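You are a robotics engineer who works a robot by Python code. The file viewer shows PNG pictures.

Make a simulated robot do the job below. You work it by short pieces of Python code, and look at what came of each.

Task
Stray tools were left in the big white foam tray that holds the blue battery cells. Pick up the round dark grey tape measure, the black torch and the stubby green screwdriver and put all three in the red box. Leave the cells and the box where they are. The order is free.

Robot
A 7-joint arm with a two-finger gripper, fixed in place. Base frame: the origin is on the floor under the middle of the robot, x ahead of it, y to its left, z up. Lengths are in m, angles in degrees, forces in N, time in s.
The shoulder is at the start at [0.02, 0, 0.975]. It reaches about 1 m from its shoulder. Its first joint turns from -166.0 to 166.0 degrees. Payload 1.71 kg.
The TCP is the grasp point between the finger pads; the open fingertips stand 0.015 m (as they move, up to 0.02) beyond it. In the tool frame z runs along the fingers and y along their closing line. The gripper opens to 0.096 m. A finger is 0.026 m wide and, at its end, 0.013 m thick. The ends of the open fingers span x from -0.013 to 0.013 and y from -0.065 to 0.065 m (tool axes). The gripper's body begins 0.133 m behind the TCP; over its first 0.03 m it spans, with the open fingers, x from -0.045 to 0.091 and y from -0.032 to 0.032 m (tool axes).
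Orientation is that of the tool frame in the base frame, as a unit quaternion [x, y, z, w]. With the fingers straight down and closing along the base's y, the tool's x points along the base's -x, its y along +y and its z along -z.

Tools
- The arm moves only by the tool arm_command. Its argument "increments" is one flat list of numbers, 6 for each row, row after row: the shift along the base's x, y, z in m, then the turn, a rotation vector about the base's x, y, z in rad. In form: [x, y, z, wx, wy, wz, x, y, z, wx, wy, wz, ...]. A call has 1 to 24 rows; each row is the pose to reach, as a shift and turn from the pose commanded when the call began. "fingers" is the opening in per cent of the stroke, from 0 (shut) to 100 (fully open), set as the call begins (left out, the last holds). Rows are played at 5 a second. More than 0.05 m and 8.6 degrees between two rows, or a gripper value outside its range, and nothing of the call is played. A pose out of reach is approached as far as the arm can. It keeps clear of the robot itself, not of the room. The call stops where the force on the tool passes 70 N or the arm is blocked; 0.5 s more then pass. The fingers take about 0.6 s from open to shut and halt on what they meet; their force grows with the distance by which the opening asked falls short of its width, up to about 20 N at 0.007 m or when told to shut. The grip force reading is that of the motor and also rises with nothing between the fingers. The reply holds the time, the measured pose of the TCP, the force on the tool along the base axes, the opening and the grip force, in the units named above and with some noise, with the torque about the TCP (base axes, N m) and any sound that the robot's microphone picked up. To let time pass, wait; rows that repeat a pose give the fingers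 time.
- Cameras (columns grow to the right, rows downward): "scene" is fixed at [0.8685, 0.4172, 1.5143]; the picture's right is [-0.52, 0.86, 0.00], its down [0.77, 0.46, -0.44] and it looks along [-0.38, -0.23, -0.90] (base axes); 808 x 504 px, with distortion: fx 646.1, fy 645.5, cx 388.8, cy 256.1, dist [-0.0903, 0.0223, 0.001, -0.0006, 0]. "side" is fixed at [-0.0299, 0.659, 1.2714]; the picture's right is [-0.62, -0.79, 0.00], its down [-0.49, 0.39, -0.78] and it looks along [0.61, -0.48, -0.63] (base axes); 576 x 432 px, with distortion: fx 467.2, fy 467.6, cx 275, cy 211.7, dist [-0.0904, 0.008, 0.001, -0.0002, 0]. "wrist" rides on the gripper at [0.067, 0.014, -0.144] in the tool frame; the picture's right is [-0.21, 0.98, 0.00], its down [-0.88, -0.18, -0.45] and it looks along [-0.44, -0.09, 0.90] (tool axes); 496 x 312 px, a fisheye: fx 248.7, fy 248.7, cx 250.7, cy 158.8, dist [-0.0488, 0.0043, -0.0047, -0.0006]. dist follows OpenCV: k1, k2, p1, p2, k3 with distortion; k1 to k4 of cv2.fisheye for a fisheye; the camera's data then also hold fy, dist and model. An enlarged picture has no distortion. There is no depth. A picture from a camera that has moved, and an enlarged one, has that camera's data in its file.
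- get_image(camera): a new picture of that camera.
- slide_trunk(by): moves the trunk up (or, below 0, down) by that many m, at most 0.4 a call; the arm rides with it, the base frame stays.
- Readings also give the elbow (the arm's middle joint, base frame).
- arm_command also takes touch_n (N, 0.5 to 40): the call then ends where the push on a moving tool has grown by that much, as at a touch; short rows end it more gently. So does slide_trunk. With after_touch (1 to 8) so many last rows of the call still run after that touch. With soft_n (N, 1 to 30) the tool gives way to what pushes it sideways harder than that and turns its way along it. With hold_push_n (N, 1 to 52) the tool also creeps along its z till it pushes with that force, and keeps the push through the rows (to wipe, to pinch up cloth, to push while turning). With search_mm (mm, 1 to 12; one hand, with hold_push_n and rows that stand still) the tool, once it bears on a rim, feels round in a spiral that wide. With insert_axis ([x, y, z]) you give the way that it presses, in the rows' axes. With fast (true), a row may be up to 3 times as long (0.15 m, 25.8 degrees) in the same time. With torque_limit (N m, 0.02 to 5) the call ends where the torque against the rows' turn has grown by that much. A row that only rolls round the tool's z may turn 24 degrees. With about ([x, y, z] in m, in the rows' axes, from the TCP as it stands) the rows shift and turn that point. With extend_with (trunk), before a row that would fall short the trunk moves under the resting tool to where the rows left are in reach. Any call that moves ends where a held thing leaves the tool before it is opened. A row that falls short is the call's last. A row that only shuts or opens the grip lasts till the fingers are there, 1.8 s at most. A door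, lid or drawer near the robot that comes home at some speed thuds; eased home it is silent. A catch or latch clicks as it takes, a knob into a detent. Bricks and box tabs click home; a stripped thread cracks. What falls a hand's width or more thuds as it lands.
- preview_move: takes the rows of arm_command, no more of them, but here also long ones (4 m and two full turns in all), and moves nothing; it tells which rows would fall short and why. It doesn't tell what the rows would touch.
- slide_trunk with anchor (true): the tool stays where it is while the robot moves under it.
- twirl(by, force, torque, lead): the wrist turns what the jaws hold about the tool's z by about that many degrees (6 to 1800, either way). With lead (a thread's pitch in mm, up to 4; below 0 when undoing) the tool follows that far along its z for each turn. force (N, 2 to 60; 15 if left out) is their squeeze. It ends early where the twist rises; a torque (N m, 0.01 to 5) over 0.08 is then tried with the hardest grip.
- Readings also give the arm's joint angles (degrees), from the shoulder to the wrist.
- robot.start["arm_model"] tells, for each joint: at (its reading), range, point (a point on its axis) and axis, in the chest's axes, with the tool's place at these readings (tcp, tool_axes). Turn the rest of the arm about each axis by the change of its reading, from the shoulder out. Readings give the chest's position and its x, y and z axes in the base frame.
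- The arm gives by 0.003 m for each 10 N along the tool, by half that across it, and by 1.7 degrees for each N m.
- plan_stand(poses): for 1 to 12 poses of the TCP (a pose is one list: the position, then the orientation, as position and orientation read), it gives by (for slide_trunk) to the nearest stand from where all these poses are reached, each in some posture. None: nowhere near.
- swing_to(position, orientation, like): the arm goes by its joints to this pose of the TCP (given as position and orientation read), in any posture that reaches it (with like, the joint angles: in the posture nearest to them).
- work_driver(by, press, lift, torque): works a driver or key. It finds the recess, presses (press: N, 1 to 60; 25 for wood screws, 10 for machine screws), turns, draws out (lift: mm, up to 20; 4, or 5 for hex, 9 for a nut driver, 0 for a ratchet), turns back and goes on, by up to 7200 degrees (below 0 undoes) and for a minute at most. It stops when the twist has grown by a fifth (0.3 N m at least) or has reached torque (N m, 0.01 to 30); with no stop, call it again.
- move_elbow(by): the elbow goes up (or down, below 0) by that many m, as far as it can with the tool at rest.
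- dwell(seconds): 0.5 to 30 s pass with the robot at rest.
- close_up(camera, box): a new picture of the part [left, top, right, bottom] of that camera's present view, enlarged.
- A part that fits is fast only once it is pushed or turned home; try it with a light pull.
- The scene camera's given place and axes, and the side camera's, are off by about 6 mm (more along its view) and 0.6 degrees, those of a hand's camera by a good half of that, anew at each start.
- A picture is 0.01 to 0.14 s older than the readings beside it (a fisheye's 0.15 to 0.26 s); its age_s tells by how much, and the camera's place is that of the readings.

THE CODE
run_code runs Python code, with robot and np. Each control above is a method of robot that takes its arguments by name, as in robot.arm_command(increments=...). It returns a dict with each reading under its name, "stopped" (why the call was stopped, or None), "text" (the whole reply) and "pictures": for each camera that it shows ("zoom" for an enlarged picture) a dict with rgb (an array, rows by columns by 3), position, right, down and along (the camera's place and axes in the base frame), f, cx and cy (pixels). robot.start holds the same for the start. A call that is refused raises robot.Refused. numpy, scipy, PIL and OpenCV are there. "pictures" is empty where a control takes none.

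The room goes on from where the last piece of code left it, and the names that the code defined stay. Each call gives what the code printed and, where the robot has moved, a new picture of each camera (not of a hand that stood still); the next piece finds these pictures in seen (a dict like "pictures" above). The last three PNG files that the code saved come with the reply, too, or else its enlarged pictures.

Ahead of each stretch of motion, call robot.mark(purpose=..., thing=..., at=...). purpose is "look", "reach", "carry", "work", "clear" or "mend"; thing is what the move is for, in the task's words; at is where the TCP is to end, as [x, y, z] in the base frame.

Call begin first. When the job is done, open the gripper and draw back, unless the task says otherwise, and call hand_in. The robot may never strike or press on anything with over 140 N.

Request:
begin()

```text
The code runs in /workdir/runs/start0.
time_s: 0.0
position: [0.581, -0.1489, 0.9276]
orientation: [0.0, 1.0, 0.0, -0.001]
ft_force: [-0.2, 0.3, 0.0]
moment: [-0.02, 0.0, -0.01]
grip_width: 0.0959
grasp_force: 0.0
joint angles: [7.3, 31.2, -12.4, 84.0, 7.4, 64.7, -21.1]
elbow: [0.2577, -0.0387, 1.2985]
trunk travel left (down, up): [-0.055, 0.33]
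chest position: [0.0157, 0.0008, 0.9754]
chest axes: [[0.9999, -0.0002, -0.0167], [0.0002, 1.0, 0.0], [0.0167, 0.0, 0.9999]]
at 0 s; pictures: scene, wrist, side
```

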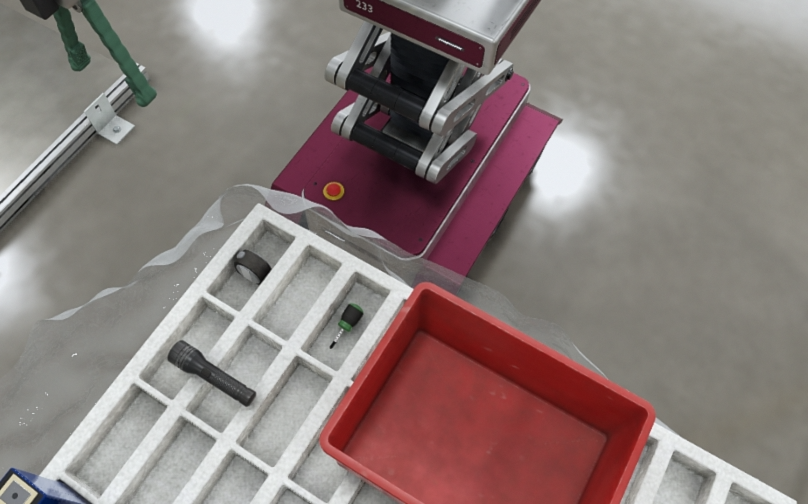

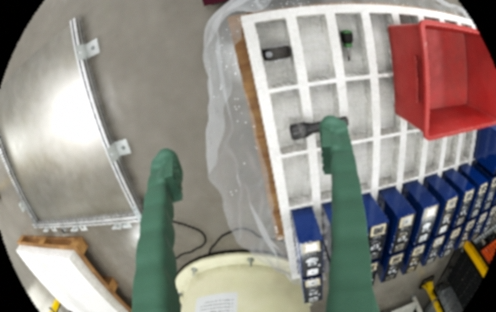

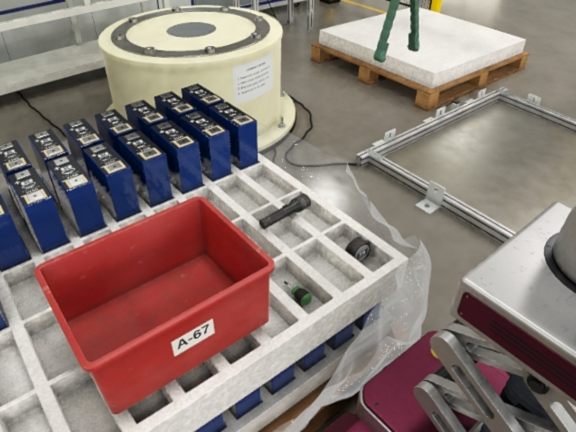

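```python
import cv2
from PIL import Image
print(robot.start.keys())
print(robot.start['arm_model'])
for k,p in robot.start['pictures'].items():
    print(k,{a:b for a,b in p.items() if a!='rgb'})
Z={}
def zoom(name,cam,box):
    r=robot.close_up(camera=cam,box=box)
    p=r['pictures']['zoom']; Z[name]=p
    Image.fromarray(p['rgb']).save(name+'.png')
    print(name,p['rgb'].shape,{a:b for a,b in p.items() if a!='rgb'})
    return p
zoom('sc_tape','scene',[200,215,320,315])
zoom('sc_screw','scene',[290,275,410,375])
zoom('sc_torch','scene',[150,320,280,425])
```

```text
dict_keys(['stopped', 'text', 'time_s', 'position', 'orientation', 'ft_force', 'moment', 'grip_width', 'grasp_force', 'joint angles', 'elbow', 'trunk travel left (down, up)', 'chest position', 'chest axes', 'pictures', 'arm_model'])
{'at': [7.34, 31.25, -12.41, 83.97, 7.42, 64.72, -21.1], 'range': [[-164.0, 164.0], [-84.0, 118.0], [-147.0, 147.0], [2.0, 147.0], [-164.0, 164.0], [-115.0, 115.0], [-172.0, 172.0]], 'point': [[0.0066, 0.0, -0.1689], [0.0037, 0.0, 0.0005], [0.0642, -0.008, 0.1047], [0.2363, -0.039, 0.329], [0.3447, -0.0754, 0.3209], [0.5414, -0.15, 0.2292], [0.5436, -0.15, 0.1592]], 'axis': [[0.0167, 0.0, -0.9999], [0.1278, 0.9918, 0.0021], [0.5002, -0.0663, 0.8634], [0.3089, 0.9451, -0.1064], [0.857, -0.3251, -0.3998], [0.3596, 0.933, 0.0121], [0.0322, 0.0005, -0.9995]], 'slides': [False, False, False, False, False, False, False], 'tcp': [0.5496, -0.1499, -0.0277], 'tool_axes': [[-0.9995, -0.0003, -0.0322], [-0.0003, 1.0, 0.0005], [0.0322, 0.0005, -0.9995]]}
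scene {'position': array([0.8685, 0.4172, 1.5143]), 'right': array([-0.515 ,  0.8572,  0.    ]), 'down': array([ 0.7685,  0.4617, -0.4429]), 'along': array([-0.3797, -0.2281, -0.8965]), 'f': 646.1, 'cx': 388.8, 'cy': 256.1, 'fy': 645.5, 'dist': array([-0.0903,  0.0223,  0.001 , -0.0006,  0.    ]), 'model': 'radial', 'age_s': 0.031}
wrist {'position': array([ 0.513 , -0.1362,  1.0724]), 'right': array([0.2063, 0.9785, 0.    ]), 'down': array([ 0.8766, -0.1849,  0.4442]), 'along': array([ 0.4347, -0.0916, -0.8959]), 'f': 248.7, 'cx': 250.7, 'cy': 158.8, 'fy': 248.7, 'dist': array([-0.0488,  0.0043, -0.0047, -0.0006]), 'model': 'fisheye', 'age_s': 0.219}
side {'position': array([-0.0299,  0.659 ,  1.2714]), 'right': array([-0.6153, -0.7883,  0.    ]), 'down': array([-0.4937,  0.3854, -0.7796]), 'along': array([ 0.6145, -0.4797, -0.6263]), 'f': 467.2, 'cx': 275.0, 'cy': 211.7, 'fy': 467.6, 'dist': array([-0.0904,  0.008 ,  0.001 , -0.0002,  0.    ]), 'model': 'radial', 'age_s': 0.025}
sc_tape (507, 808, 3) {'position': array([0.8685, 0.4172, 1.5143]), 'right': array([-0.515 ,  0.8572,  0.    ]), 'down': array([ 0.7685,  0.4617, -0.4429]), 'along': array([-0.3797, -0.2281, -0.8965]), 'f': 3244.0, 'cx': 1054.5, 'cy': 208.5, 'age_s': 0.049}
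sc_screw (507, 808, 3) {'position': array([0.8685, 0.4172, 1.5143]), 'right': array([-0.515 ,  0.8572,  0.    ]), 'down': array([ 0.7685,  0.4617, -0.4429]), 'along': array([-0.3797, -0.2281, -0.8965]), 'f': 3252.5, 'cx': 600.2, 'cy': -95.2, 'age_s': 0.049}
sc_torch (507, 808, 3) {'position': array([0.8685, 0.4172, 1.5143]), 'right': array([-0.515 ,  0.8572,  0.    ]), 'down': array([ 0.7685,  0.4617, -0.4429]), 'along': array([-0.3797, -0.2281, -0.8965]), 'f': 3037.9, 'cx': 1231.5, 'cy': -301.5, 'age_s': 0.049}
at 0 s; pictures: sc_tape.png, sc_screw.png, sc_torch.png
```

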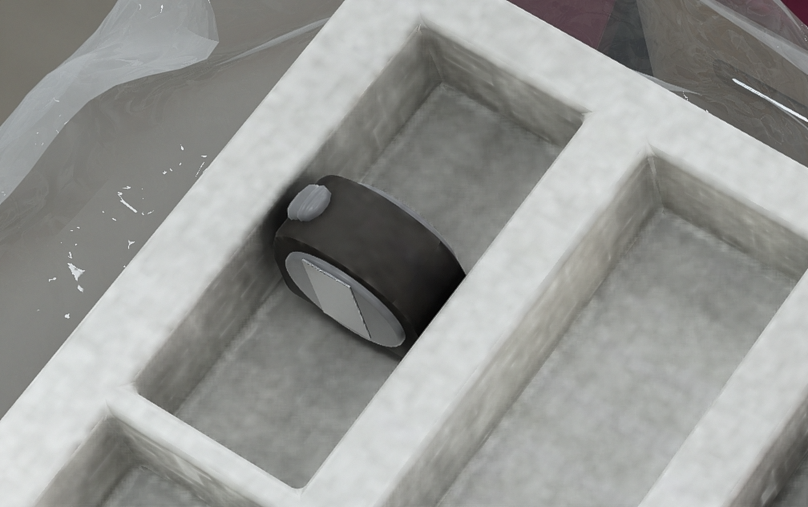

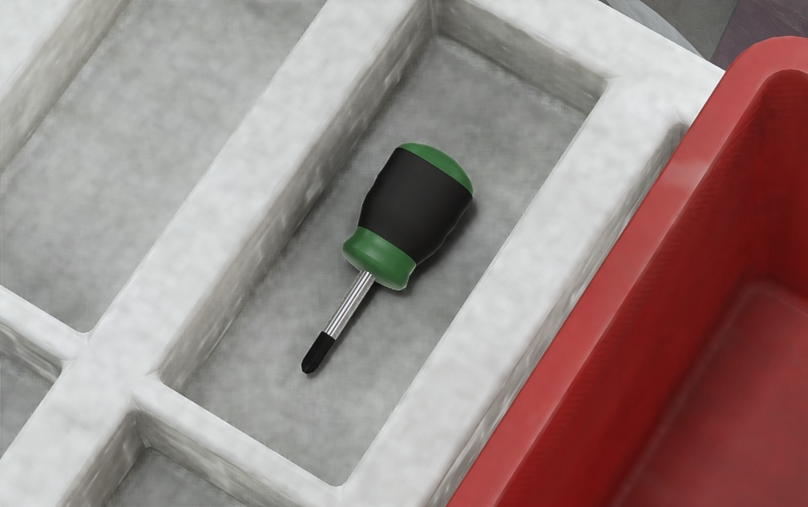

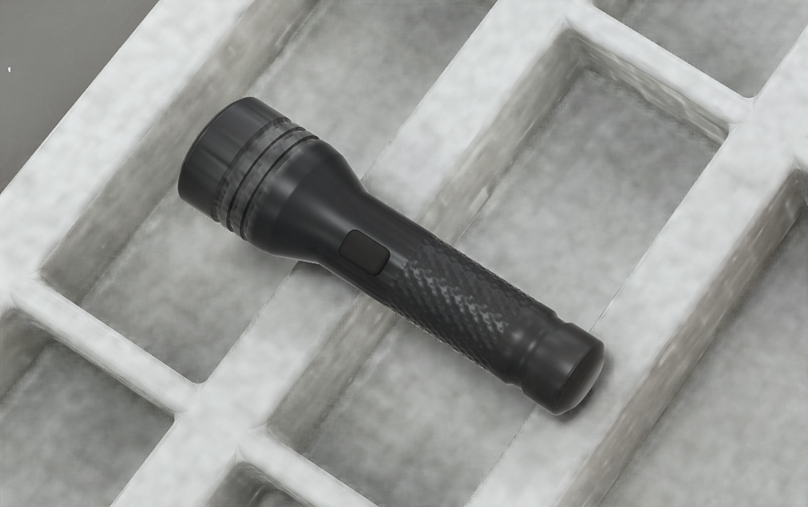

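```python
zoom('sd_tape','side',[310,212,410,287])
zoom('sd_screw','side',[250,250,350,325])
zoom('sd_torch','side',[235,175,335,250])
```

```text
sd_tape (435, 576, 3) {'position': array([-0.0299,  0.659 ,  1.2714]), 'right': array([-0.6153, -0.7883,  0.    ]), 'down': array([-0.4937,  0.3854, -0.7796]), 'along': array([ 0.6145, -0.4797, -0.6263]), 'f': 2656.6, 'cx': -199.4, 'cy': 0.9, 'age_s': 0.044}
sd_screw (435, 576, 3) {'position': array([-0.0299,  0.659 ,  1.2714]), 'right': array([-0.6153, -0.7883,  0.    ]), 'down': array([-0.4937,  0.3854, -0.7796]), 'along': array([ 0.6145, -0.4797, -0.6263]), 'f': 2673.1, 'cx': 143.7, 'cy': -218.1, 'age_s': 0.044}
sd_torch (435, 576, 3) {'position': array([-0.0299,  0.659 ,  1.2714]), 'right': array([-0.6153, -0.7883,  0.    ]), 'down': array([-0.4937,  0.3854, -0.7796]), 'along': array([ 0.6145, -0.4797, -0.6263]), 'f': 2685.0, 'cx': 230.1, 'cy': 212.9, 'age_s': 0.044}
at 0 s; pictures: sd_tape.png, sd_screw.png, sd_torch.png
```

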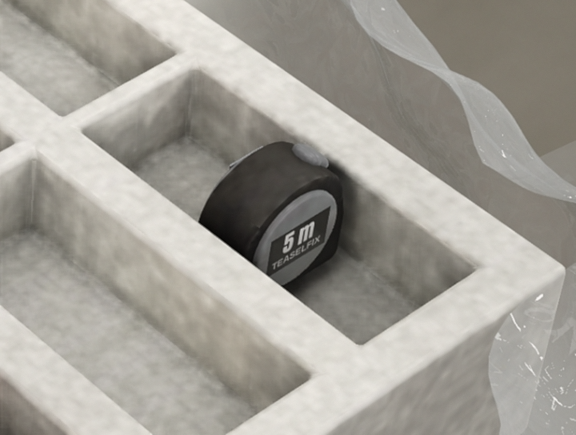

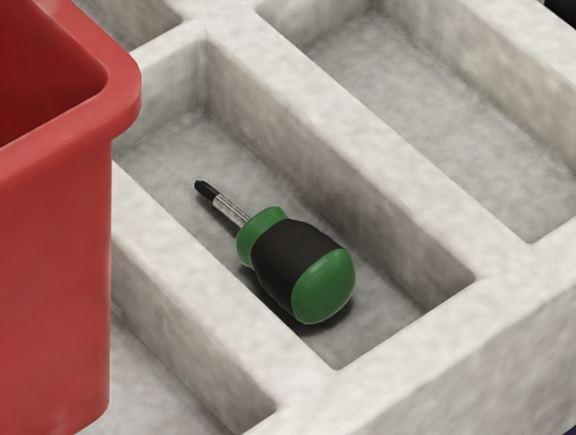

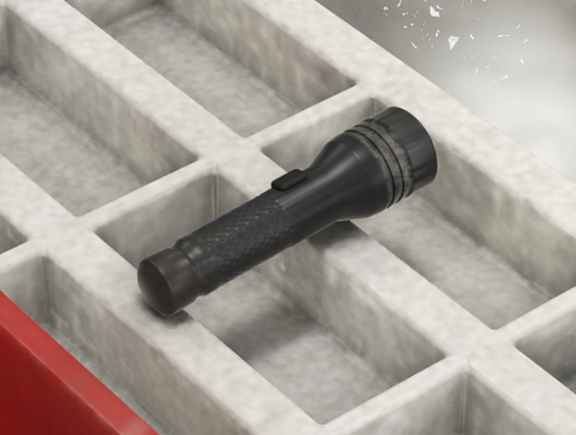

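```python
np.set_printoptions(precision=4,suppress=True)
def ray(p,u,v):
    if 'dist' in p and p.get('model')=='fisheye':
        K=np.array([[p['f'],0,p['cx']],[0,p.get('fy',p['f']),p['cy']],[0,0,1]])
        x,y=cv2.fisheye.undistortPoints(np.array([[[u,v]]],float),K,np.array(p['dist']))[0,0]
    elif 'dist' in p:
        K=np.array([[p['f'],0,p['cx']],[0,p.get('fy',p['f']),p['cy']],[0,0,1]])
        x,y=cv2.undistortPoints(np.array([[[u,v]]],float),K,np.array(p['dist']))[0,0]
    else:
        x=(u-p['cx'])/p['f'];y=(v-p['cy'])/p['f']
    d=x*np.array(p['right'])+y*np.array(p['down'])+np.array(p['along'])
    return np.array(p['position']),d/np.linalg.norm(d)
def tri(*obs):
    A=np.zeros((3,3));b=np.zeros(3);rs=[ray(*o) for o in obs]
    for o,d in rs:
        M=np.eye(3)-np.outer(d,d);A+=M;b+=M@o
    X=np.linalg.solve(A,b)
    return X,[round(float(np.linalg.norm(np.cross(X-o,d))),4) for o,d in rs]
def onz(p,u,v,z):
    o,d=ray(p,u,v);return o+d*(z-o[2])/d[2]
def proj(p,X):
    X=np.atleast_2d(X)-np.array(p['position'])
    C=np.stack([X@p['right'],X@p['down'],X@p['along']],1)
    K=np.array([[p['f'],0,p['cx']],[0,p.get('fy',p['f']),p['cy']],[0,0,1]])
    if p.get('model')=='fisheye':
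        return cv2.fisheye.projectPoints(C[None],np.zeros(3),np.zeros(3),K,np.array(p['dist']))[0][0]
    return cv2.projectPoints(C,np.zeros(3),np.zeros(3),K,np.array(p.get('dist',np.zeros(5))))[0][:,0]
S=robot.start['pictures']
for n,a,b in [('tp -x-y',(421,22),(484,266)),('tp -x+y',(585,114),(360,345)),('tp +x-y',(133,388),(195,67)),('tp +x+y',(300,490),(79,128)),('button',(309,200),(311,153))]:
    print(n,*tri((Z['sc_tape'],*a),(Z['sd_tape'],*b)))
for n,a,b in [('sp -x+y',(610,79),(337,371)),('sp +x-y',(158,376),(205,30)),('tip',(307,372),(196,183)),('shaft',(329,336),(216,199)),('cap',(436,176),(323,286))]:
    print(n,*tri((Z['sc_screw'],*a),(Z['sd_screw'],*b)))
for n,a,b in [('btn',(365,251),(289,178)),('tail',(578,378),(157,287)),('head',(218,148),(410,146)),('c',(198,384),(243,138))]:
    print(n,*tri((Z['sc_torch'],*a),(Z['sd_torch'],*b)))
for n,a,b in [('box -x-y',(421,284),(273,264)),('box +x-y',(321,442),(198,197)),('box -x+y',(654,410),(85,368))]:
    print(n,*tri((S['scene'],*a),(S['side'],*b)))
zoom('w0a','wrist',[240,10,380,100])
zoom('w0b','wrist',[270,80,410,170])
zoom('sd_box','side',[20,180,300,420])
```

```text
tp -x-y [ 0.4614 -0.115   0.4216] [0.0027, 0.0027]
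tp -x+y [ 0.4626 -0.0364  0.4208] [0.0011, 0.0011]
tp +x-y [ 0.6419 -0.1123  0.4223] [0.0006, 0.0006]
tp +x+y [ 0.6428 -0.0354  0.4234] [0.0005, 0.0005]
button [ 0.5514 -0.0963  0.438 ] [0.001, 0.001]
sp -x+y [0.4631 0.1772 0.4185] [0.0009, 0.0009]
sp +x-y [0.6428 0.1004 0.4241] [0.0016, 0.0016]
tip [0.6047 0.1341 0.3787] [0.0003, 0.0003]
shaft [0.5899 0.1344 0.3813] [0.0001, 0.0001]
cap [0.5186 0.1351 0.3882] [0.0012, 0.0012]
btn [ 0.7684 -0.0012  0.4616] [0.0004, 0.0004]
tail [0.7638 0.0835 0.4389] [0.0003, 0.0003]
head [ 0.7642 -0.0765  0.4484] [0.0002, 0.0002]
c [ 0.836  -0.0295  0.4344] [0.0036, 0.0036]
box -x-y [0.4975 0.2523 0.6016] [0.0, 0.0]
box +x-y [0.7788 0.2563 0.6063] [0.0028, 0.0028]
box -x+y [0.4968 0.6418 0.5999] [0.003, 0.003]
w0a (496, 496, 3) {'position': array([ 0.5129, -0.1357,  1.0729]), 'right': array([ 0.2062,  0.9786, -0.0002]), 'down': array([ 0.8772, -0.1847,  0.4431]), 'along': array([ 0.4336, -0.0915, -0.8965]), 'f': 659.9, 'cx': 33.0, 'cy': 593.9, 'age_s': 0.204}
w0b (496, 496, 3) {'position': array([ 0.5129, -0.1357,  1.0729]), 'right': array([ 0.2062,  0.9786, -0.0002]), 'down': array([ 0.8772, -0.1847,  0.4431]), 'along': array([ 0.4336, -0.0915, -0.8965]), 'f': 679.8, 'cx': -53.2, 'cy': 365.2, 'age_s': 0.204}
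sd_box (435, 576, 3) {'position': array([-0.0299,  0.659 ,  1.2714]), 'right': array([-0.6153, -0.7883,  0.    ]), 'down': array([-0.4937,  0.3854, -0.7796]), 'along': array([ 0.6145, -0.4797, -0.6263]), 'f': 811.6, 'cx': 497.8, 'cy': 56.8, 'age_s': 0.044}
at 0 s; pictures: w0a.png, w0b.png, sd_box.png
```

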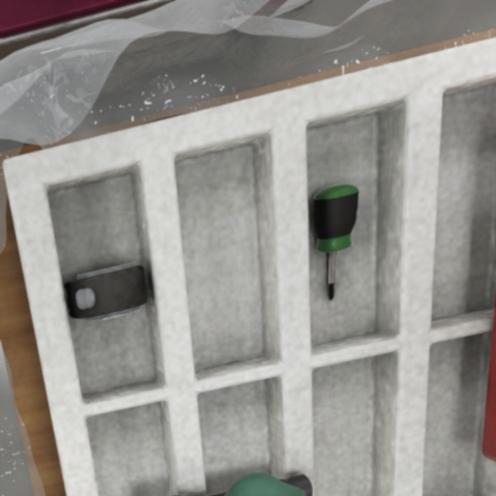

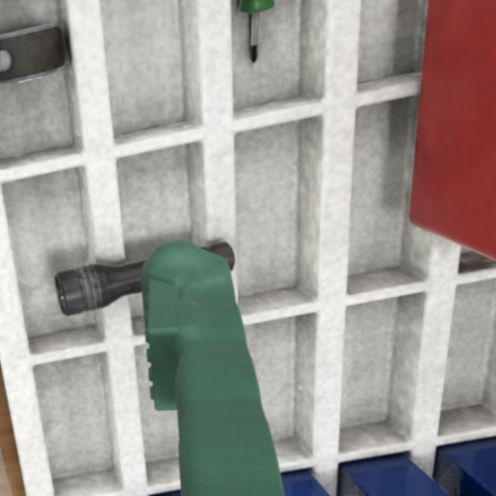

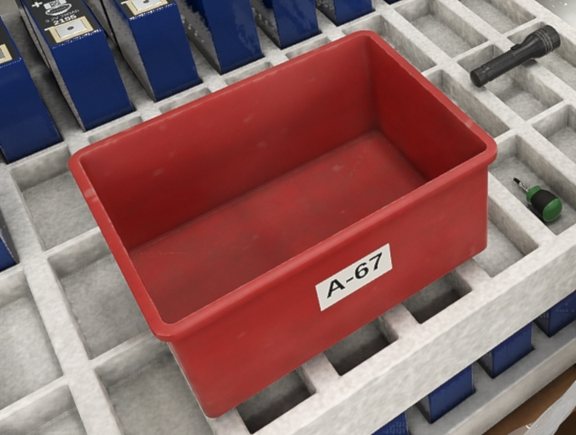

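```python
zoom('g1','scene',[0,0,200,125])
zoom('g2','side',[340,0,460,90])
Image.fromarray(S['wrist']['rgb']).resize((992,624),Image.LANCZOS).save('w0.png')
from scipy.spatial.transform import Rotation as R, Slerp
R0=R.from_quat([0,1,0,0])
def ori(yaw): return R.from_euler('z',yaw,degrees=True)*R0
for n,p,y in [('tape',[0.553,-0.075,0.405],90),('tape',[0.553,-0.075,0.405],-90),('torch',[0.764,0.02,0.435],90),('torch',[0.764,0.02,0.435],-90),('screw',[0.54,0.135,0.39],0),('box',[0.64,0.42,0.46],90),('box',[0.64,0.42,0.46],-90),('box',[0.64,0.42,0.46],0),('box',[0.70,0.45,0.45],90),('box',[0.70,0.45,0.45],-90)]:
    r=robot.plan_stand(poses=[list(p)+list(ori(y).as_quat())])
    print(n,y,r['text'])
```

```text
g1 (507, 808, 3) {'position': array([0.8685, 0.4172, 1.5143]), 'right': array([-0.515 ,  0.8572,  0.    ]), 'down': array([ 0.7685,  0.4617, -0.4429]), 'along': array([-0.3797, -0.2281, -0.8965]), 'f': 2411.0, 'cx': 1518.7, 'cy': 1002.3, 'age_s': 0.049}
g2 (435, 576, 3) {'position': array([-0.0299,  0.659 ,  1.2714]), 'right': array([-0.6153, -0.7883,  0.    ]), 'down': array([-0.4937,  0.3854, -0.7796]), 'along': array([ 0.6145, -0.4797, -0.6263]), 'f': 2101.8, 'cx': -290.9, 'cy': 986.9, 'age_s': 0.044}
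tape 90 by: 0.0
tape -90 by: 0.0
torch 90 by: None
torch -90 by: None
screw 0 by: 0.0
box 90 by: None
box -90 by: None
box 0 by: None
box 90 by: None
box -90 by: None
at 0 s; pictures: scene, wrist, side, g1.png, g2.png, w0.png
```

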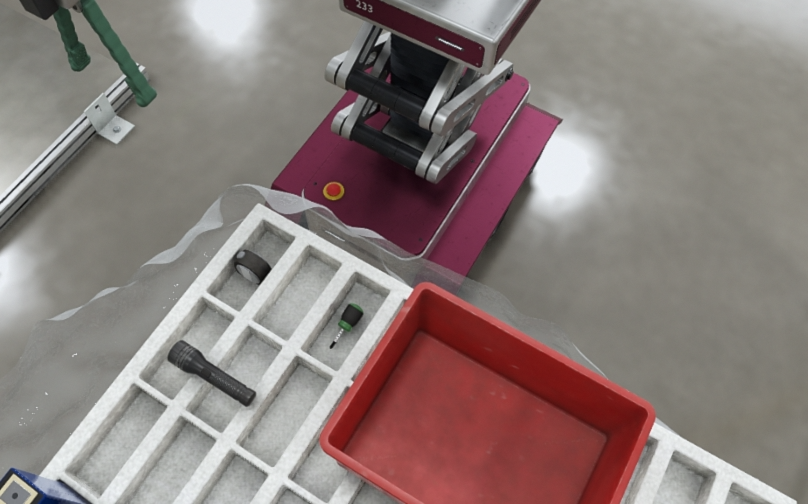

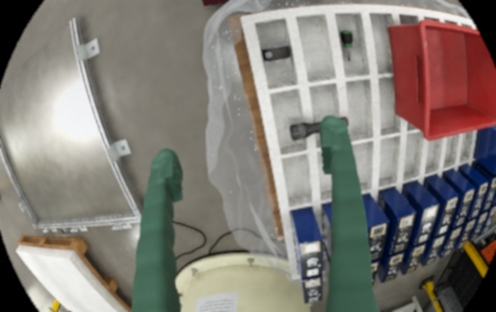

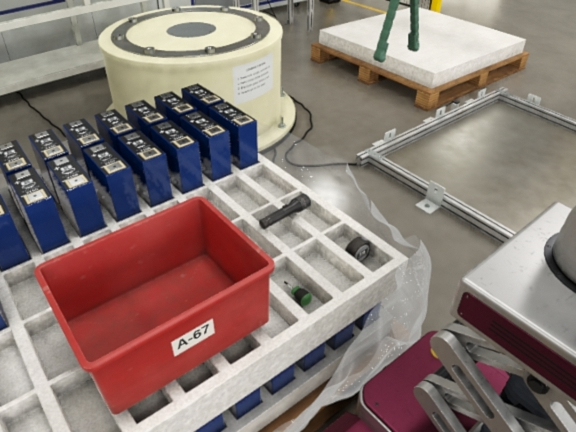

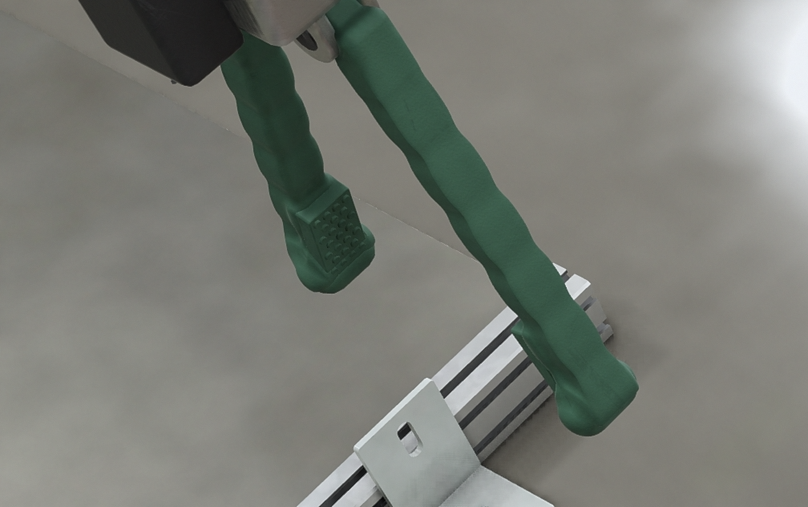

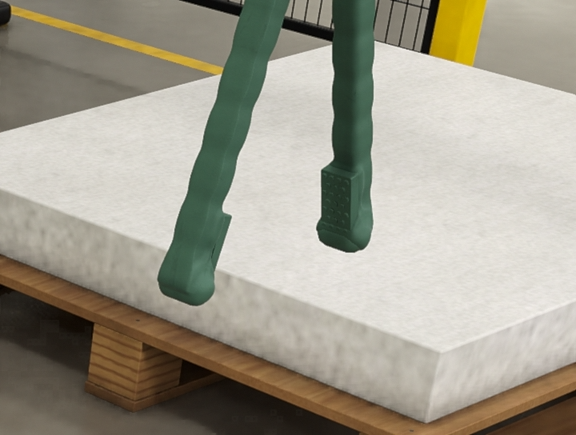

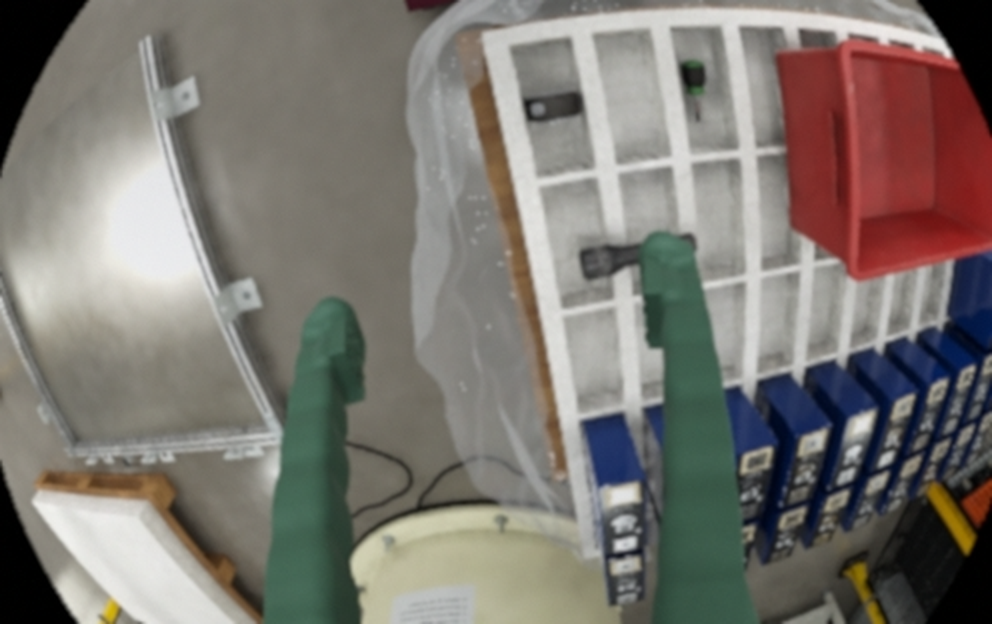

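```python
am=robot.start['arm_model']
CH=np.array(robot.start['chest position']);CA=np.array(robot.start['chest axes']).T
def fk(q,dz=0,allp=False):
    Rm=np.eye(3);t=np.zeros(3);pts=[]
    for i in range(7):
        a=np.array(am['axis'][i]);a/=np.linalg.norm(a);p=np.array(am['point'][i])
        pts.append(Rm@p+t)
        Ri=R.from_rotvec(a*np.radians(q[i]-am['at'][i])).as_matrix()
        t=Rm@(p-Ri@p)+t;Rm=Rm@Ri
    P=CA@(Rm@np.array(am['tcp'])+t)+CH+[0,0,dz]
    O=CA@Rm@np.array(am['tool_axes']).T
    if allp: return P,O,[CA@p+CH+[0,0,dz] for p in pts]
    return P,O
print(fk(am['at'],allp=True))
for e in [2,10,20,30,40,50,60]:
    q=list(am['at']);q[3]=e
    P,O,pts=fk(q,allp=True);print(e,np.linalg.norm(pts[5]-pts[1]),np.linalg.norm(P-pts[5]))
def ori(yaw,tilt=0,az=0):
    # fingers lean by tilt so that their tips point out along azimuth az
    ax=np.array([np.sin(np.radians(az)),-np.cos(np.radians(az)),0])
    return R.from_rotvec(ax*np.radians(tilt))*R.from_euler('z',yaw,degrees=True)*R0
print(ori(90,20).as_matrix())
for t in [10,15,20,25,30]:
    print('torch',t,[robot.plan_stand(poses=[[0.764,0.015,0.435]+list(ori(y,t).as_quat())])['text'] for y in (90,-90)])
for p in [[0.58,0.34,0.45],[0.62,0.34,0.45],[0.68,0.36,0.45],[0.60,0.45,0.45],[0.64,0.45,0.45],[0.70,0.42,0.45]]:
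    az=np.degrees(np.arctan2(p[1],p[0]))
    print(p,[(t,robot.plan_stand(poses=[p+list(ori(90,t,az).as_quat())])['text']) for t in (0,10,15,20,25)])
zoom('sc_box','scene',[300,260,680,504])
```

```text
(array([ 0.5648, -0.1492,  0.9385]), array([[-0.9999, -0.0001,  0.0155],
       [-0.0001,  1.    ,  0.0005],
       [-0.0155,  0.0005, -0.9999]]), [array([0.0195, 0.0008, 0.8064]), array([0.0194, 0.0008, 0.9758]), array([ 0.0816, -0.0072,  1.079 ]), array([ 0.2575, -0.0382,  1.3004]), array([ 0.3657, -0.0747,  1.2905]), array([ 0.5608, -0.1493,  1.1955]), array([ 0.5619, -0.1493,  1.1255])])
2 0.741272862718545 0.2570405847571837
10 0.7439696994363266 0.25704058393322693
20 0.7422824935611525 0.25704061800050215
30 0.7349893181723154 0.2570406853947316
40 0.7221469953963252 0.2570407744722576
50 0.7038557064360533 0.2570408692023276
60 0.6802584510177098 0.2570409512612862
[[-0.     -0.9397  0.342 ]
 [-1.      0.      0.    ]
 [-0.     -0.342  -0.9397]]
torch 10 ['by: None', 'by: None']
torch 15 ['by: None', 'by: None']
torch 20 ['by: None', 'by: None']
torch 25 ['by: 0.0', 'by: 0.0']
torch 30 ['by: 0.0', 'by: 0.0']
[0.58, 0.34, 0.45] [(0, 'by: None'), (10, 'by: 0.0'), (15, 'by: 0.0'), (20, 'by: 0.0'), (25, 'by: 0.0')]
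[0.62, 0.34, 0.45] [(0, 'by: None'), (10, 'by: 0.0'), (15, 'by: 0.0'), (20, 'by: 0.0'), (25, 'by: 0.0')]
[0.68, 0.36, 0.45] [(0, 'by: None'), (10, 'by: None'), (15, 'by: None'), (20, 'by: None'), (25, 'by: 0.0')]
[0.6, 0.45, 0.45] [(0, 'by: None'), (10, 'by: None'), (15, 'by: None'), (20, 'by: 0.0'), (25, 'by: 0.0')]
[0.64, 0.45, 0.45] [(0, 'by: None'), (10, 'by: None'), (15, 'by: None'), (20, 'by: None'), (25, 'by: None')]
[0.7, 0.42, 0.45] [(0, 'by: None'), (10, 'by: None'), (15, 'by: None'), (20, 'by: None'), (25, 'by: None')]
sc_box (507, 808, 3) {'position': array([0.8685, 0.4172, 1.5143]), 'right': array([-0.515 ,  0.8572,  0.    ]), 'down': array([ 0.7685,  0.4617, -0.4429]), 'along': array([-0.3797, -0.2281, -0.8965]), 'f': 1300.1, 'cx': 192.1, 'cy': -7.9, 'age_s': 0.049}
at 0 s; pictures: scene, wrist, side, sc_box.png
```

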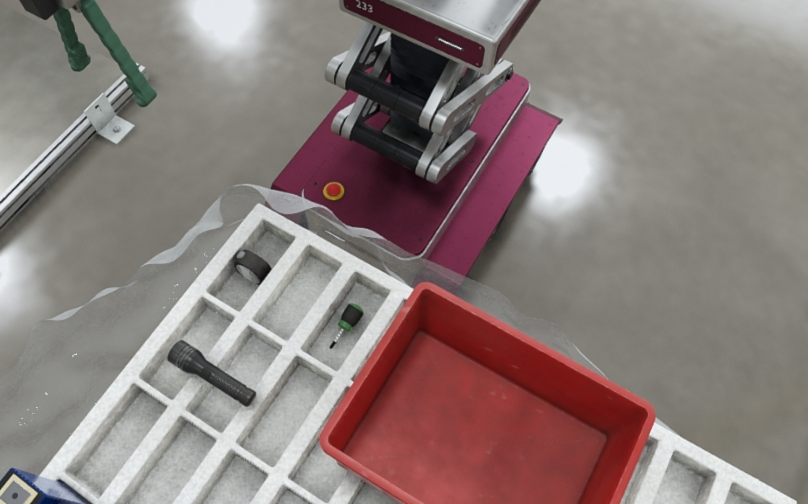

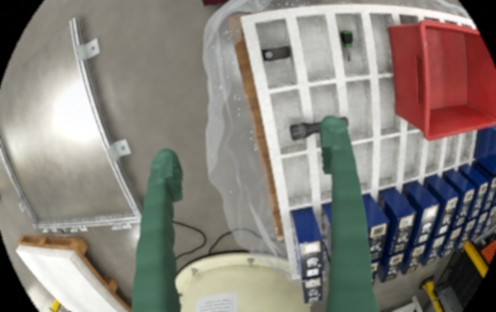

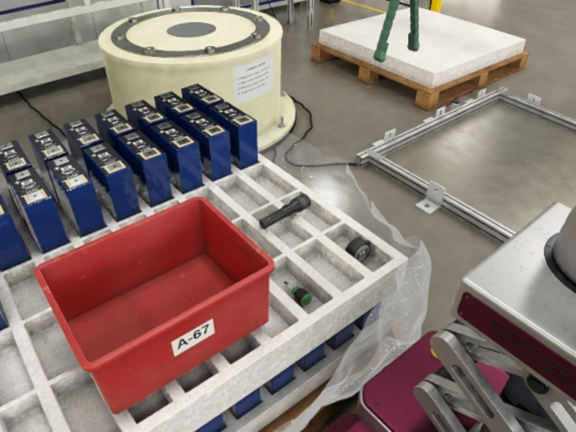

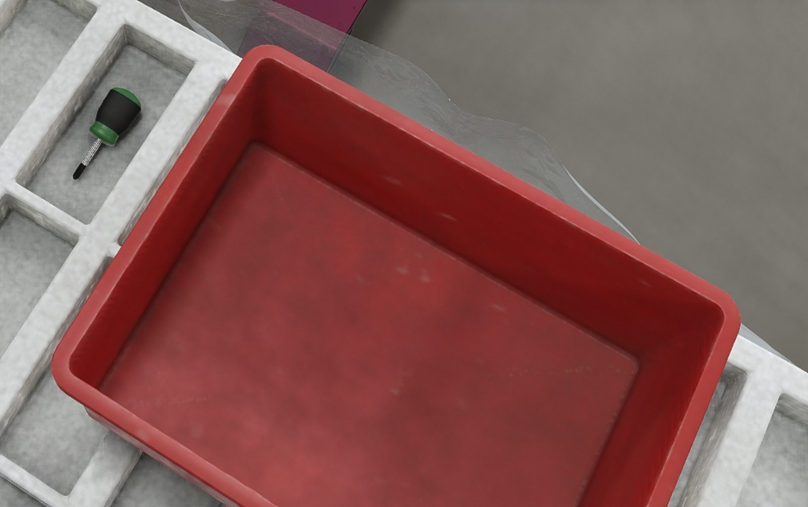

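```python
for n,a,b in [('floor +x-y',(100,390),(378,128)),('rim in -x-y',(265,58),(486,148)),('rim in +x-y',(69,367),(365,36)),('rim in -x+y',(723,312),(167,324))]:
    print(n,*tri((Z['sc_box'],*a),(Z['sd_box'],*b)))
for uv in [(256,142),(639,361),(102,386),(583,503)]: print('floor',onz(Z['sc_box'],*uv,0.427))
for uv in [(285,62),(705,298),(252,72),(73,352),(722,330),(648,503),(85,383),(270,502)]: print('rim in',onz(Z['sc_box'],*uv,0.602))
for uv in [(285,48),(725,295),(240,62),(55,350)]: print('rim out',onz(Z['sc_box'],*uv,0.602))
# pocket floor
print('floor corner',onz(Z['sc_tape'],441,82,0.372),onz(Z['sd_tape'],188,135,0.372),onz(Z['sc_screw'],437,35,0.372),onz(Z['sd_screw'],203,108,0.372))
# wrist view against the others
for n,a,b,c in [('tp -x-y',(421,22),(484,266),(47,185)),('tp -x+y',(585,114),(360,345),(141,163)),('tp +x-y',(133,388),(195,67),(83,402)),('tp +x+y',(300,490),(79,128),(165,384))]:
    print(n,*tri((Z['sc_tape'],*a),(Z['sd_tape'],*b),(Z['w0a'],*c)),onz(Z['w0a'],*c,0.422),onz(Z['sc_tape'],*a,0.422),onz(Z['sd_tape'],*b,0.422))
for uv in [(67,285),(143,264),(70,319),(147,300)]: print('tape',onz(Z['w0a'],*uv,0.415))
for uv in [(337,184),(334,251),(331,299),(312,212),(359,207)]: print('screw',onz(Z['w0a'],*uv,0.388))
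for uv in [(57,294),(234,255)]: print('torch',onz(Z['w0b'],*uv,0.443))
for uv in [(247,97),(181,195),(604,345),(557,415),(440,241),(398,315),(540,303),(497,380)]: print('torch sc',onz(Z['sc_torch'],*uv,0.442))
# cells
for uv in [(258,165),(232,178),(204,190),(171,203)]: print('cell base',onz(S['side'],*uv,0.422))
```

```text
floor +x-y [0.7571 0.2658 0.4454] [0.0014, 0.0014]
rim in -x-y [0.5018 0.2616 0.6031] [0.0003, 0.0003]
rim in +x-y [0.7715 0.2612 0.6037] [0.0007, 0.0007]
rim in -x+y [0.5041 0.6333 0.5997] [0.0018, 0.0018]
floor [0.5054 0.2649 0.427 ]
floor [0.5083 0.6274 0.427 ]
floor [0.7512 0.2615 0.427 ]
floor [0.6323 0.6316 0.427 ]
rim in [0.4966 0.2764 0.602 ]
rim in [0.502  0.6166 0.602 ]
rim in [0.5167 0.2589 0.602 ]
rim in [0.7613 0.2571 0.602 ]
rim in [0.5169 0.6348 0.602 ]
rim in [0.6484 0.6336 0.602 ]
rim in [0.7744 0.2755 0.602 ]
rim in [0.7755 0.4209 0.602 ]
rim out [0.4864 0.2707 0.602 ]
rim out [0.4927 0.6278 0.602 ]
rim out [0.5143 0.247  0.602 ]
rim out [0.7665 0.2457 0.602 ]
floor corner [ 0.4628 -0.1132  0.372 ] [ 0.6455 -0.1182  0.372 ] [0.4648 0.1015 0.372 ] [0.6441 0.0978 0.372 ]
tp -x-y [ 0.4588 -0.1125  0.4244] [0.0049, 0.0023, 0.0045] [ 0.4542 -0.1114  0.422 ] [ 0.4631 -0.112   0.422 ] [ 0.461  -0.1179  0.422 ]
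tp -x+y [ 0.4598 -0.0336  0.4244] [0.0045, 0.001, 0.0047] [ 0.455  -0.0318  0.422 ] [ 0.4636 -0.0348  0.422 ] [ 0.4618 -0.0368  0.422 ]
tp +x-y [ 0.6399 -0.1124  0.4218] [0.0022, 0.0019, 0.0036] [ 0.6361 -0.1126  0.422 ] [ 0.6421 -0.1118  0.422 ] [ 0.6421 -0.1134  0.422 ]
tp +x+y [ 0.64   -0.0343  0.4241] [0.0032, 0.0018, 0.0046] [ 0.6358 -0.0334  0.422 ] [ 0.6427 -0.0354  0.422 ] [ 0.6439 -0.0372  0.422 ]
tape [ 0.5329 -0.1087  0.415 ]
tape [ 0.5302 -0.0392  0.415 ]
tape [ 0.5614 -0.1112  0.415 ]
tape [ 0.5601 -0.0396  0.415 ]
screw [0.5034 0.1414 0.388 ]
screw [0.5566 0.1383 0.388 ]
screw [0.5972 0.1352 0.388 ]
screw [0.5207 0.1192 0.388 ]
screw [0.5254 0.1606 0.388 ]
torch [ 0.7635 -0.0779  0.443 ]
torch [0.7591 0.0932 0.443 ]
torch sc [ 0.7427 -0.083   0.442 ]
torch sc [ 0.7844 -0.0798  0.442 ]
torch sc [0.7497 0.085  0.442 ]
torch sc [0.7784 0.0856 0.442 ]
torch sc [0.7495 0.0116 0.442 ]
torch sc [0.7789 0.0154 0.442 ]
torch sc [0.7492 0.0563 0.442 ]
torch sc [0.7794 0.06   0.442 ]
cell base [ 1.0332 -0.0993  0.422 ]
cell base [1.0234 0.011  0.422 ]
cell base [1.0227 0.1155 0.422 ]
cell base [1.0273 0.2276 0.422 ]
at 0 s; pictures: none, as the robot has not moved
```

```python
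cur={'p':np.array(robot.start['position']),'R':R.from_quat(robot.start['orientation'])}
def prev(poses):
    inc=[]
    for p,Rr in poses:
        inc+=list(np.array(p)-cur['p'])+list((Rr*cur['R'].inv()).as_rotvec())
    return robot.preview_move(increments=[float(x) for x in inc])['text']
for y in (90,-90):
    print('tape',y,prev([([0.55,-0.075,0.6],ori(y)),([0.55,-0.075,0.405],ori(y))]))
    for t in (10,15,20,25):
        print('torch',y,t,prev([([0.70,0.015,0.6],ori(y,t)),([0.764,0.015,0.435],ori(y,t))]))
for p in [[0.58,0.34,0.45],[0.62,0.34,0.45],[0.68,0.38,0.45],[0.60,0.45,0.46]]:
    az=np.degrees(np.arctan2(p[1],p[0]))
    for t in (0,10,20):
        print(p,t,prev([([p[0]-0.03,p[1],0.7],ori(90,t,az)),(p,ori(90,t,az))]))
```

```text
tape 90 every row is in reach
torch 90 10 would fall short: row 2 (row 2: the arm is stretched; short by 0.012 m and 0.0 degrees; the last pose is in reach with the trunk moved by -0.05 m; with extend_with the robot looks for a place from which the rows are in reach)
torch 90 15 every row is in reach
torch 90 20 every row is in reach
torch 90 25 every row is in reach
tape -90 every row is in reach
torch -90 10 would fall short: row 2 (row 2: the arm is stretched; short by 0.012 m and 0.0 degrees; the last pose is in reach with the trunk moved by -0.05 m; with extend_with the robot looks for a place from which the rows are in reach)
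torch -90 15 every row is in reach
torch -90 20 every row is in reach
torch -90 25 every row is in reach
[0.58, 0.34, 0.45] 0 every row is in reach
[0.58, 0.34, 0.45] 10 every row is in reach
[0.58, 0.34, 0.45] 20 every row is in reach
[0.62, 0.34, 0.45] 0 every row is in reach
[0.62, 0.34, 0.45] 10 every row is in reach
[0.62, 0.34, 0.45] 20 every row is in reach
[0.68, 0.38, 0.45] 0 would fall short: row 2 (row 2: the arm is stretched; short by 0.177 m and 0.0 degrees; no clear posture reaches the last pose from here; with extend_with the robot looks for a place from which the rows are in reach)
[0.68, 0.38, 0.45] 10 would fall short: row 2 (row 2: the arm is stretched; short by 0.046 m and 0.0 degrees; no clear posture reaches the last pose from here; it does with the tool turned by [21.0, -21.0, 1.0] degrees about the base axes; with extend_with the robot looks for a place from which the rows are in reach)
[0.68, 0.38, 0.45] 20 every row is in reach
[0.6, 0.45, 0.46] 0 would fall short: row 2 (row 2: the arm is stretched; short by 0.081 m and 0.0 degrees; no clear posture reaches the last pose from here; it does with the tool turned by [21.0, -21.0, 0.0] degrees about the base axes; with extend_with the robot looks for a place from which the rows are in reach)
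[0.6, 0.45, 0.46] 10 every row is in reach
[0.6, 0.45, 0.46] 20 every row is in reach
at 0 s; pictures: scene, wrist, side
```

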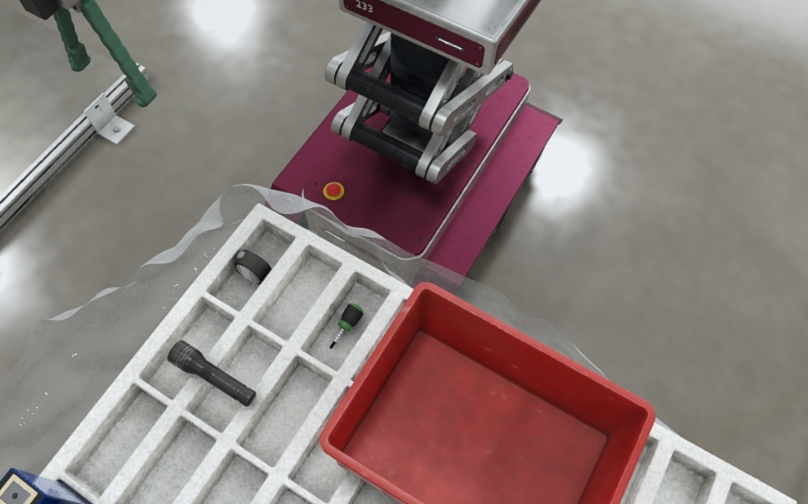

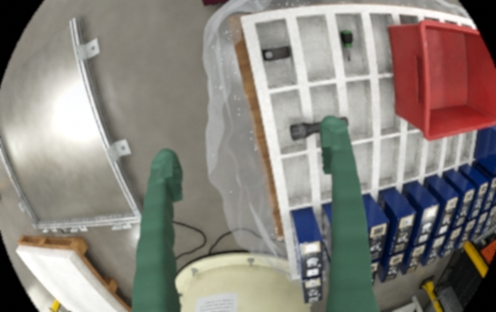

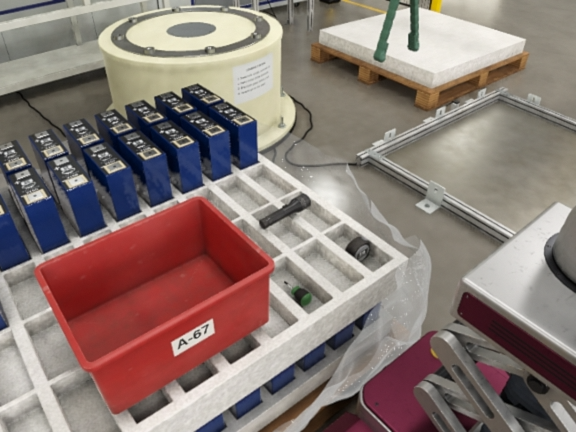

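```python
p=zoom('sc_s2','scene',[305,292,395,352])
p2=zoom('sd_s2','side',[262,265,334,319])
from scipy import ndimage as ndi
def mask_dark(p,seed):
    im=p['rgb'].astype(float)
    m=((im.max(2)<62)|((im[...,1]-im[...,0])>18))
    m=ndi.binary_fill_holes(ndi.binary_closing(m,iterations=2))
    l,n=ndi.label(m);return l==l[seed[1],seed[0]]
def overlay(p,curves,name,sc=1):
    im=cv2.resize(np.ascontiguousarray(p['rgb']),None,fx=sc,fy=sc,interpolation=cv2.INTER_CUBIC)
    for c,col in curves:
        uv=(proj(p,np.array(c,float))+0.5)*sc-0.5
        if len(uv)==1: cv2.drawMarker(im,tuple(int(round(x)) for x in uv[0]),col,cv2.MARKER_CROSS,10,1)
        else: cv2.polylines(im,[np.round(uv*16).astype(np.int32)],False,col,1,cv2.LINE_AA,4)
    Image.fromarray(im).save(name+'.png')
def circ(c,ax,r):
    ax=np.array(ax,float);ax/=np.linalg.norm(ax);a=np.cross(ax,[0,0,1.]);a/=np.linalg.norm(a);b=np.cross(ax,a)
    return [np.array(c)+r*(np.cos(t)*a+np.sin(t)*b) for t in np.linspace(0,2*np.pi,40)]
def rect(x0,x1,y0,y1,z): return [[x0,y0,z],[x1,y0,z],[x1,y1,z],[x0,y1,z],[x0,y0,z]]
cv=[(circ([0.535,0.135,0.388],[1,0,0],0.0175),(255,255,0)),(rect(0.463,0.643,0.1005,0.1775,0.422),(255,0,0))]
overlay(p,cv,'o1');overlay(p2,cv,'o2')
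```

```text
sc_s2 (507, 808, 3) {'position': array([0.8685, 0.4172, 1.5143]), 'right': array([-0.515 ,  0.8572,  0.    ]), 'down': array([ 0.7685,  0.4617, -0.4429]), 'along': array([-0.3797, -0.2281, -0.8965]), 'f': 5425.6, 'cx': 730.5, 'cy': -301.7, 'age_s': 0.049}
sd_s2 (435, 576, 3) {'position': array([-0.0299,  0.659 ,  1.2714]), 'right': array([-0.6153, -0.7883,  0.    ]), 'down': array([-0.4937,  0.3854, -0.7796]), 'along': array([ 0.6145, -0.4797, -0.6263]), 'f': 3715.9, 'cx': 103.7, 'cy': -423.2, 'age_s': 0.044}
at 0 s; pictures: sd_s2.png, o1.png, o2.png
```

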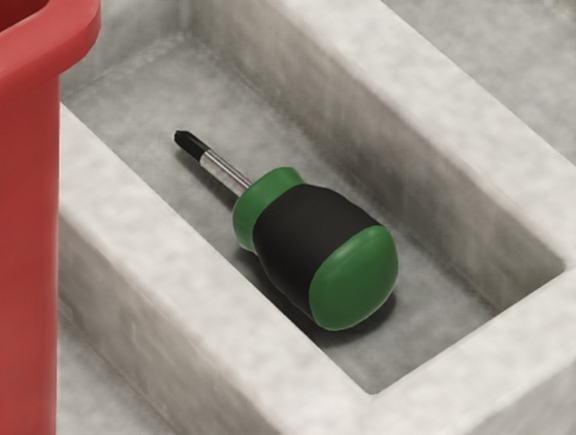

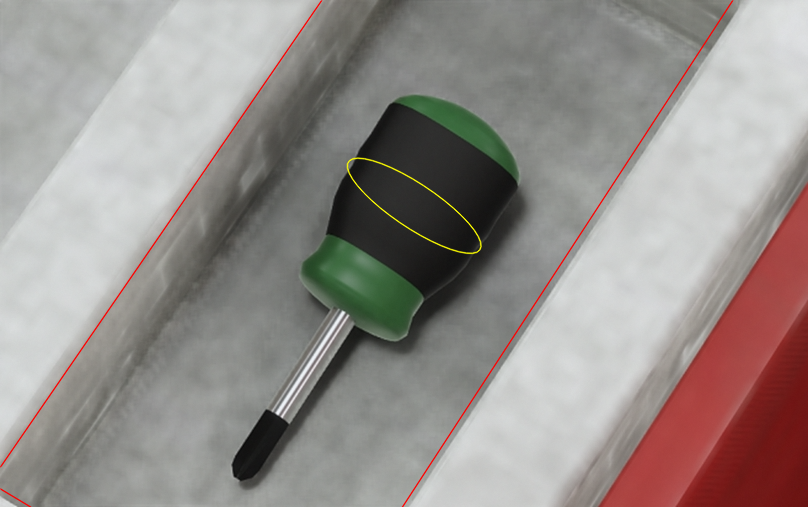

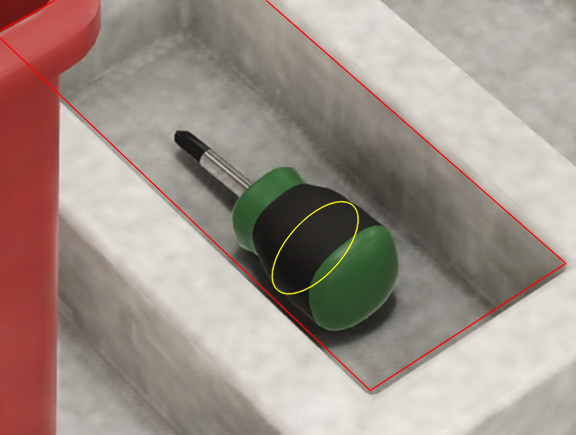

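```python
from scipy.interpolate import BSpline
cur={'p':np.array([0.581,-0.149,0.9277]),'R':R.from_quat(robot.start['orientation'])}
last=None
def show(r):
    print({k:r[k] for k in ['stopped','time_s','position','orientation','ft_force','grip_width','grasp_force','joint angles','elbow','trunk travel left (down, up)'] if k in r})
    for l in r['text'].splitlines():
        if 'sound' in l.lower() or 'heard' in l.lower(): print(l)
def incs(poses):
    inc=[]
    for p,Rr in poses: inc+=list(np.array(p)-cur['p'])+list((Rr*cur['R'].inv()).as_rotvec())
    return [float(x) for x in inc]
def path(ctrl,Rend=None,step=0.04,rot=(0,1),nmin=2):
    """smooth curve from the present pose, pulled by the control points, eased at both ends"""
    P=np.array([cur['p']]+[np.array(c,float) for c in ctrl]);k=min(2,len(P)-1)
    sp=BSpline(np.r_[[0]*k,np.linspace(0,1,len(P)-k+1),[1]*k],P,k)
    D=sp(np.linspace(0,1,600));s=np.r_[0,np.cumsum(np.linalg.norm(np.diff(D,axis=0),axis=1))]
    Rend=cur['R'] if Rend is None else Rend
    sl=Slerp([0,1],R.concatenate([cur['R'],Rend]))
    for n in range(nmin,80):
        i=np.arange(n);v=np.minimum(1,np.minimum(i+1,n-i)/3.);u=np.cumsum(v)/v.sum()
        pts=np.stack([np.interp(u*s[-1],s,D[:,j]) for j in range(3)],1)
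        w=np.clip((u-rot[0])/(rot[1]-rot[0]),0,1);w=0.6*w+0.4*w*w*(3-2*w)
        ang=(Rend*cur['R'].inv()).magnitude()*np.diff(np.r_[0,w]).max()
        if np.diff(np.r_[0,u]).max()*s[-1]<=step and ang<np.radians(8.3): break
    return [(pts[j],sl(float(np.clip(w[j],0,1)))) for j in range(n)]
def play(poses,**kw):
    global last
    for a in range(0,len(poses),24):
        part=poses[a:a+24]
        r=robot.arm_command(increments=incs(part),**kw);last=r
        if r['stopped']:
            cur['p']=np.array(r['position']);cur['R']=R.from_quat(r['orientation']);break
        cur['p'],cur['R']=np.array(part[-1][0]),part[-1][1]
    show(r);return r
goal=[0.529,0.138,0.465]
robot.mark(purpose='reach',thing='stubby green screwdriver',at=[0.529,0.138,0.395])
r=robot.slide_trunk(by=-0.05);show(r)
cur['p']=cur['p']+[0,0,-0.05]
ps=path([[0.529,0.138,0.66],goal],ori(0),step=0.04)
print(len(ps),prev(ps))
r=play(ps,fingers=43)
```

```text
{'stopped': None, 'time_s': 1.7, 'position': [0.5798, -0.1495, 0.8802], 'orientation': [0.0, 1.0, 0.0, -0.001], 'ft_force': [-1.5, -0.5, 0.2], 'grip_width': 0.0959, 'grasp_force': 0.0, 'joint angles': [7.3, 31.4, -12.5, 83.9, 7.5, 64.8, -21.1], 'elbow': [0.2616, -0.0391, 1.2514], 'trunk travel left (down, up)': [-0.005, 0.38]}
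16 every row is in reach
{'stopped': None, 'time_s': 6.1, 'position': [0.5259, 0.137, 0.4657], 'orientation': [-0.001, 1.0, 0.001, -0.002], 'ft_force': [0.0, 0.7, -0.3], 'grip_width': 0.0413, 'grasp_force': 0.1, 'joint angles': [-18.4, 67.3, -4.0, 97.2, 13.5, 15.3, 3.7], 'elbow': [0.3855, 0.1233, 1.0483], 'trunk travel left (down, up)': [-0.005, 0.38]}
at 6 s; pictures: scene, wrist, side
```

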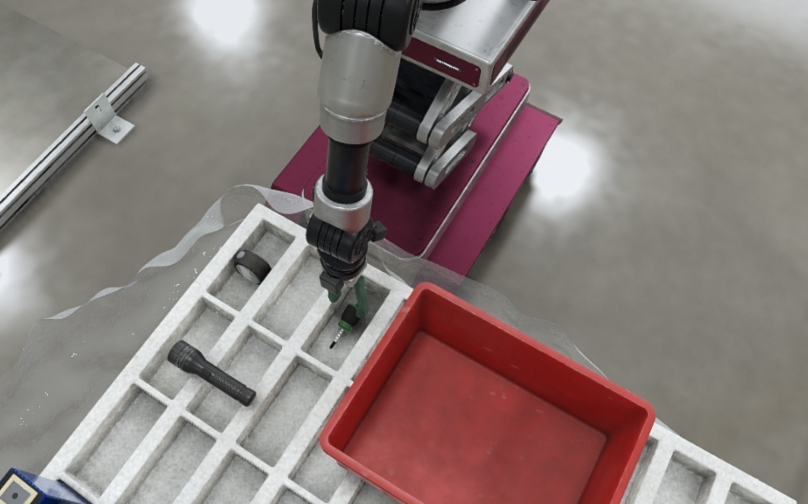

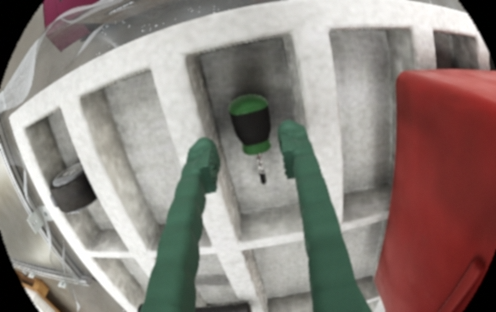

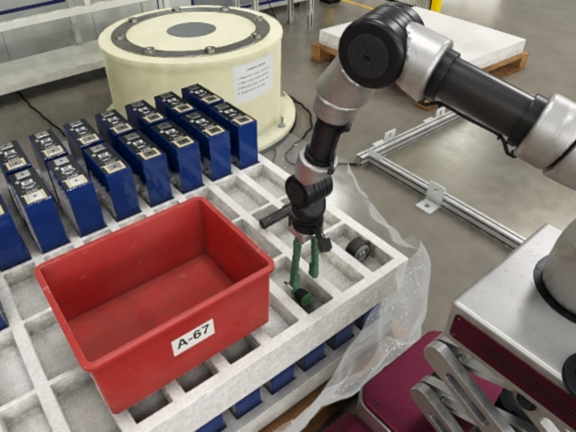

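```python
a=zoom('w1','wrist',[160,20,340,260])
b=zoom('sc_s3','scene',[300,265,400,355])
c=zoom('sd_s3','side',[262,250,350,320])
P=np.array(last['position'])
def fing(P,Rr,w,zz=0.019):
    out=[]
    for s in (1,-1):
        y0=s*(w/2+0.002);y1=s*(w/2+0.015)
        out.append(([P+Rr.apply(q) for q in rect(-0.013,0.013,y0,y1,zz)],(0,255,255)))
    return out
cv2_=cv+fing(P,cur['R'],0.0413)
overlay(a,cv2_,'o1',2);overlay(b,cv2_,'o2');overlay(c,cv2_,'o3',2)
```

```text
w1 (496, 496, 3) {'position': array([0.4591, 0.1516, 0.6118]), 'right': array([ 0.2064,  0.9784, -0.    ]), 'down': array([ 0.8782, -0.1853,  0.4411]), 'along': array([ 0.4315, -0.091 , -0.8975]), 'f': 435.0, 'cx': 249.5, 'cy': 295.3, 'age_s': 0.225}
sc_s3 (507, 808, 3) {'position': array([0.8685, 0.4172, 1.5143]), 'right': array([-0.515 ,  0.8572,  0.    ]), 'down': array([ 0.7685,  0.4617, -0.4429]), 'along': array([-0.3797, -0.2281, -0.8965]), 'f': 3618.8, 'cx': 621.8, 'cy': -49.8, 'age_s': 0.037}
sd_s3 (435, 576, 3) {'position': array([-0.0299,  0.659 ,  1.2714]), 'right': array([-0.6153, -0.7883,  0.    ]), 'down': array([-0.4937,  0.3854, -0.7796]), 'along': array([ 0.6145, -0.4797, -0.6263]), 'f': 2878.7, 'cx': 95.3, 'cy': -235.9, 'age_s': 0.031}
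at 6 s; pictures: o1.png, o2.png, o3.png
```

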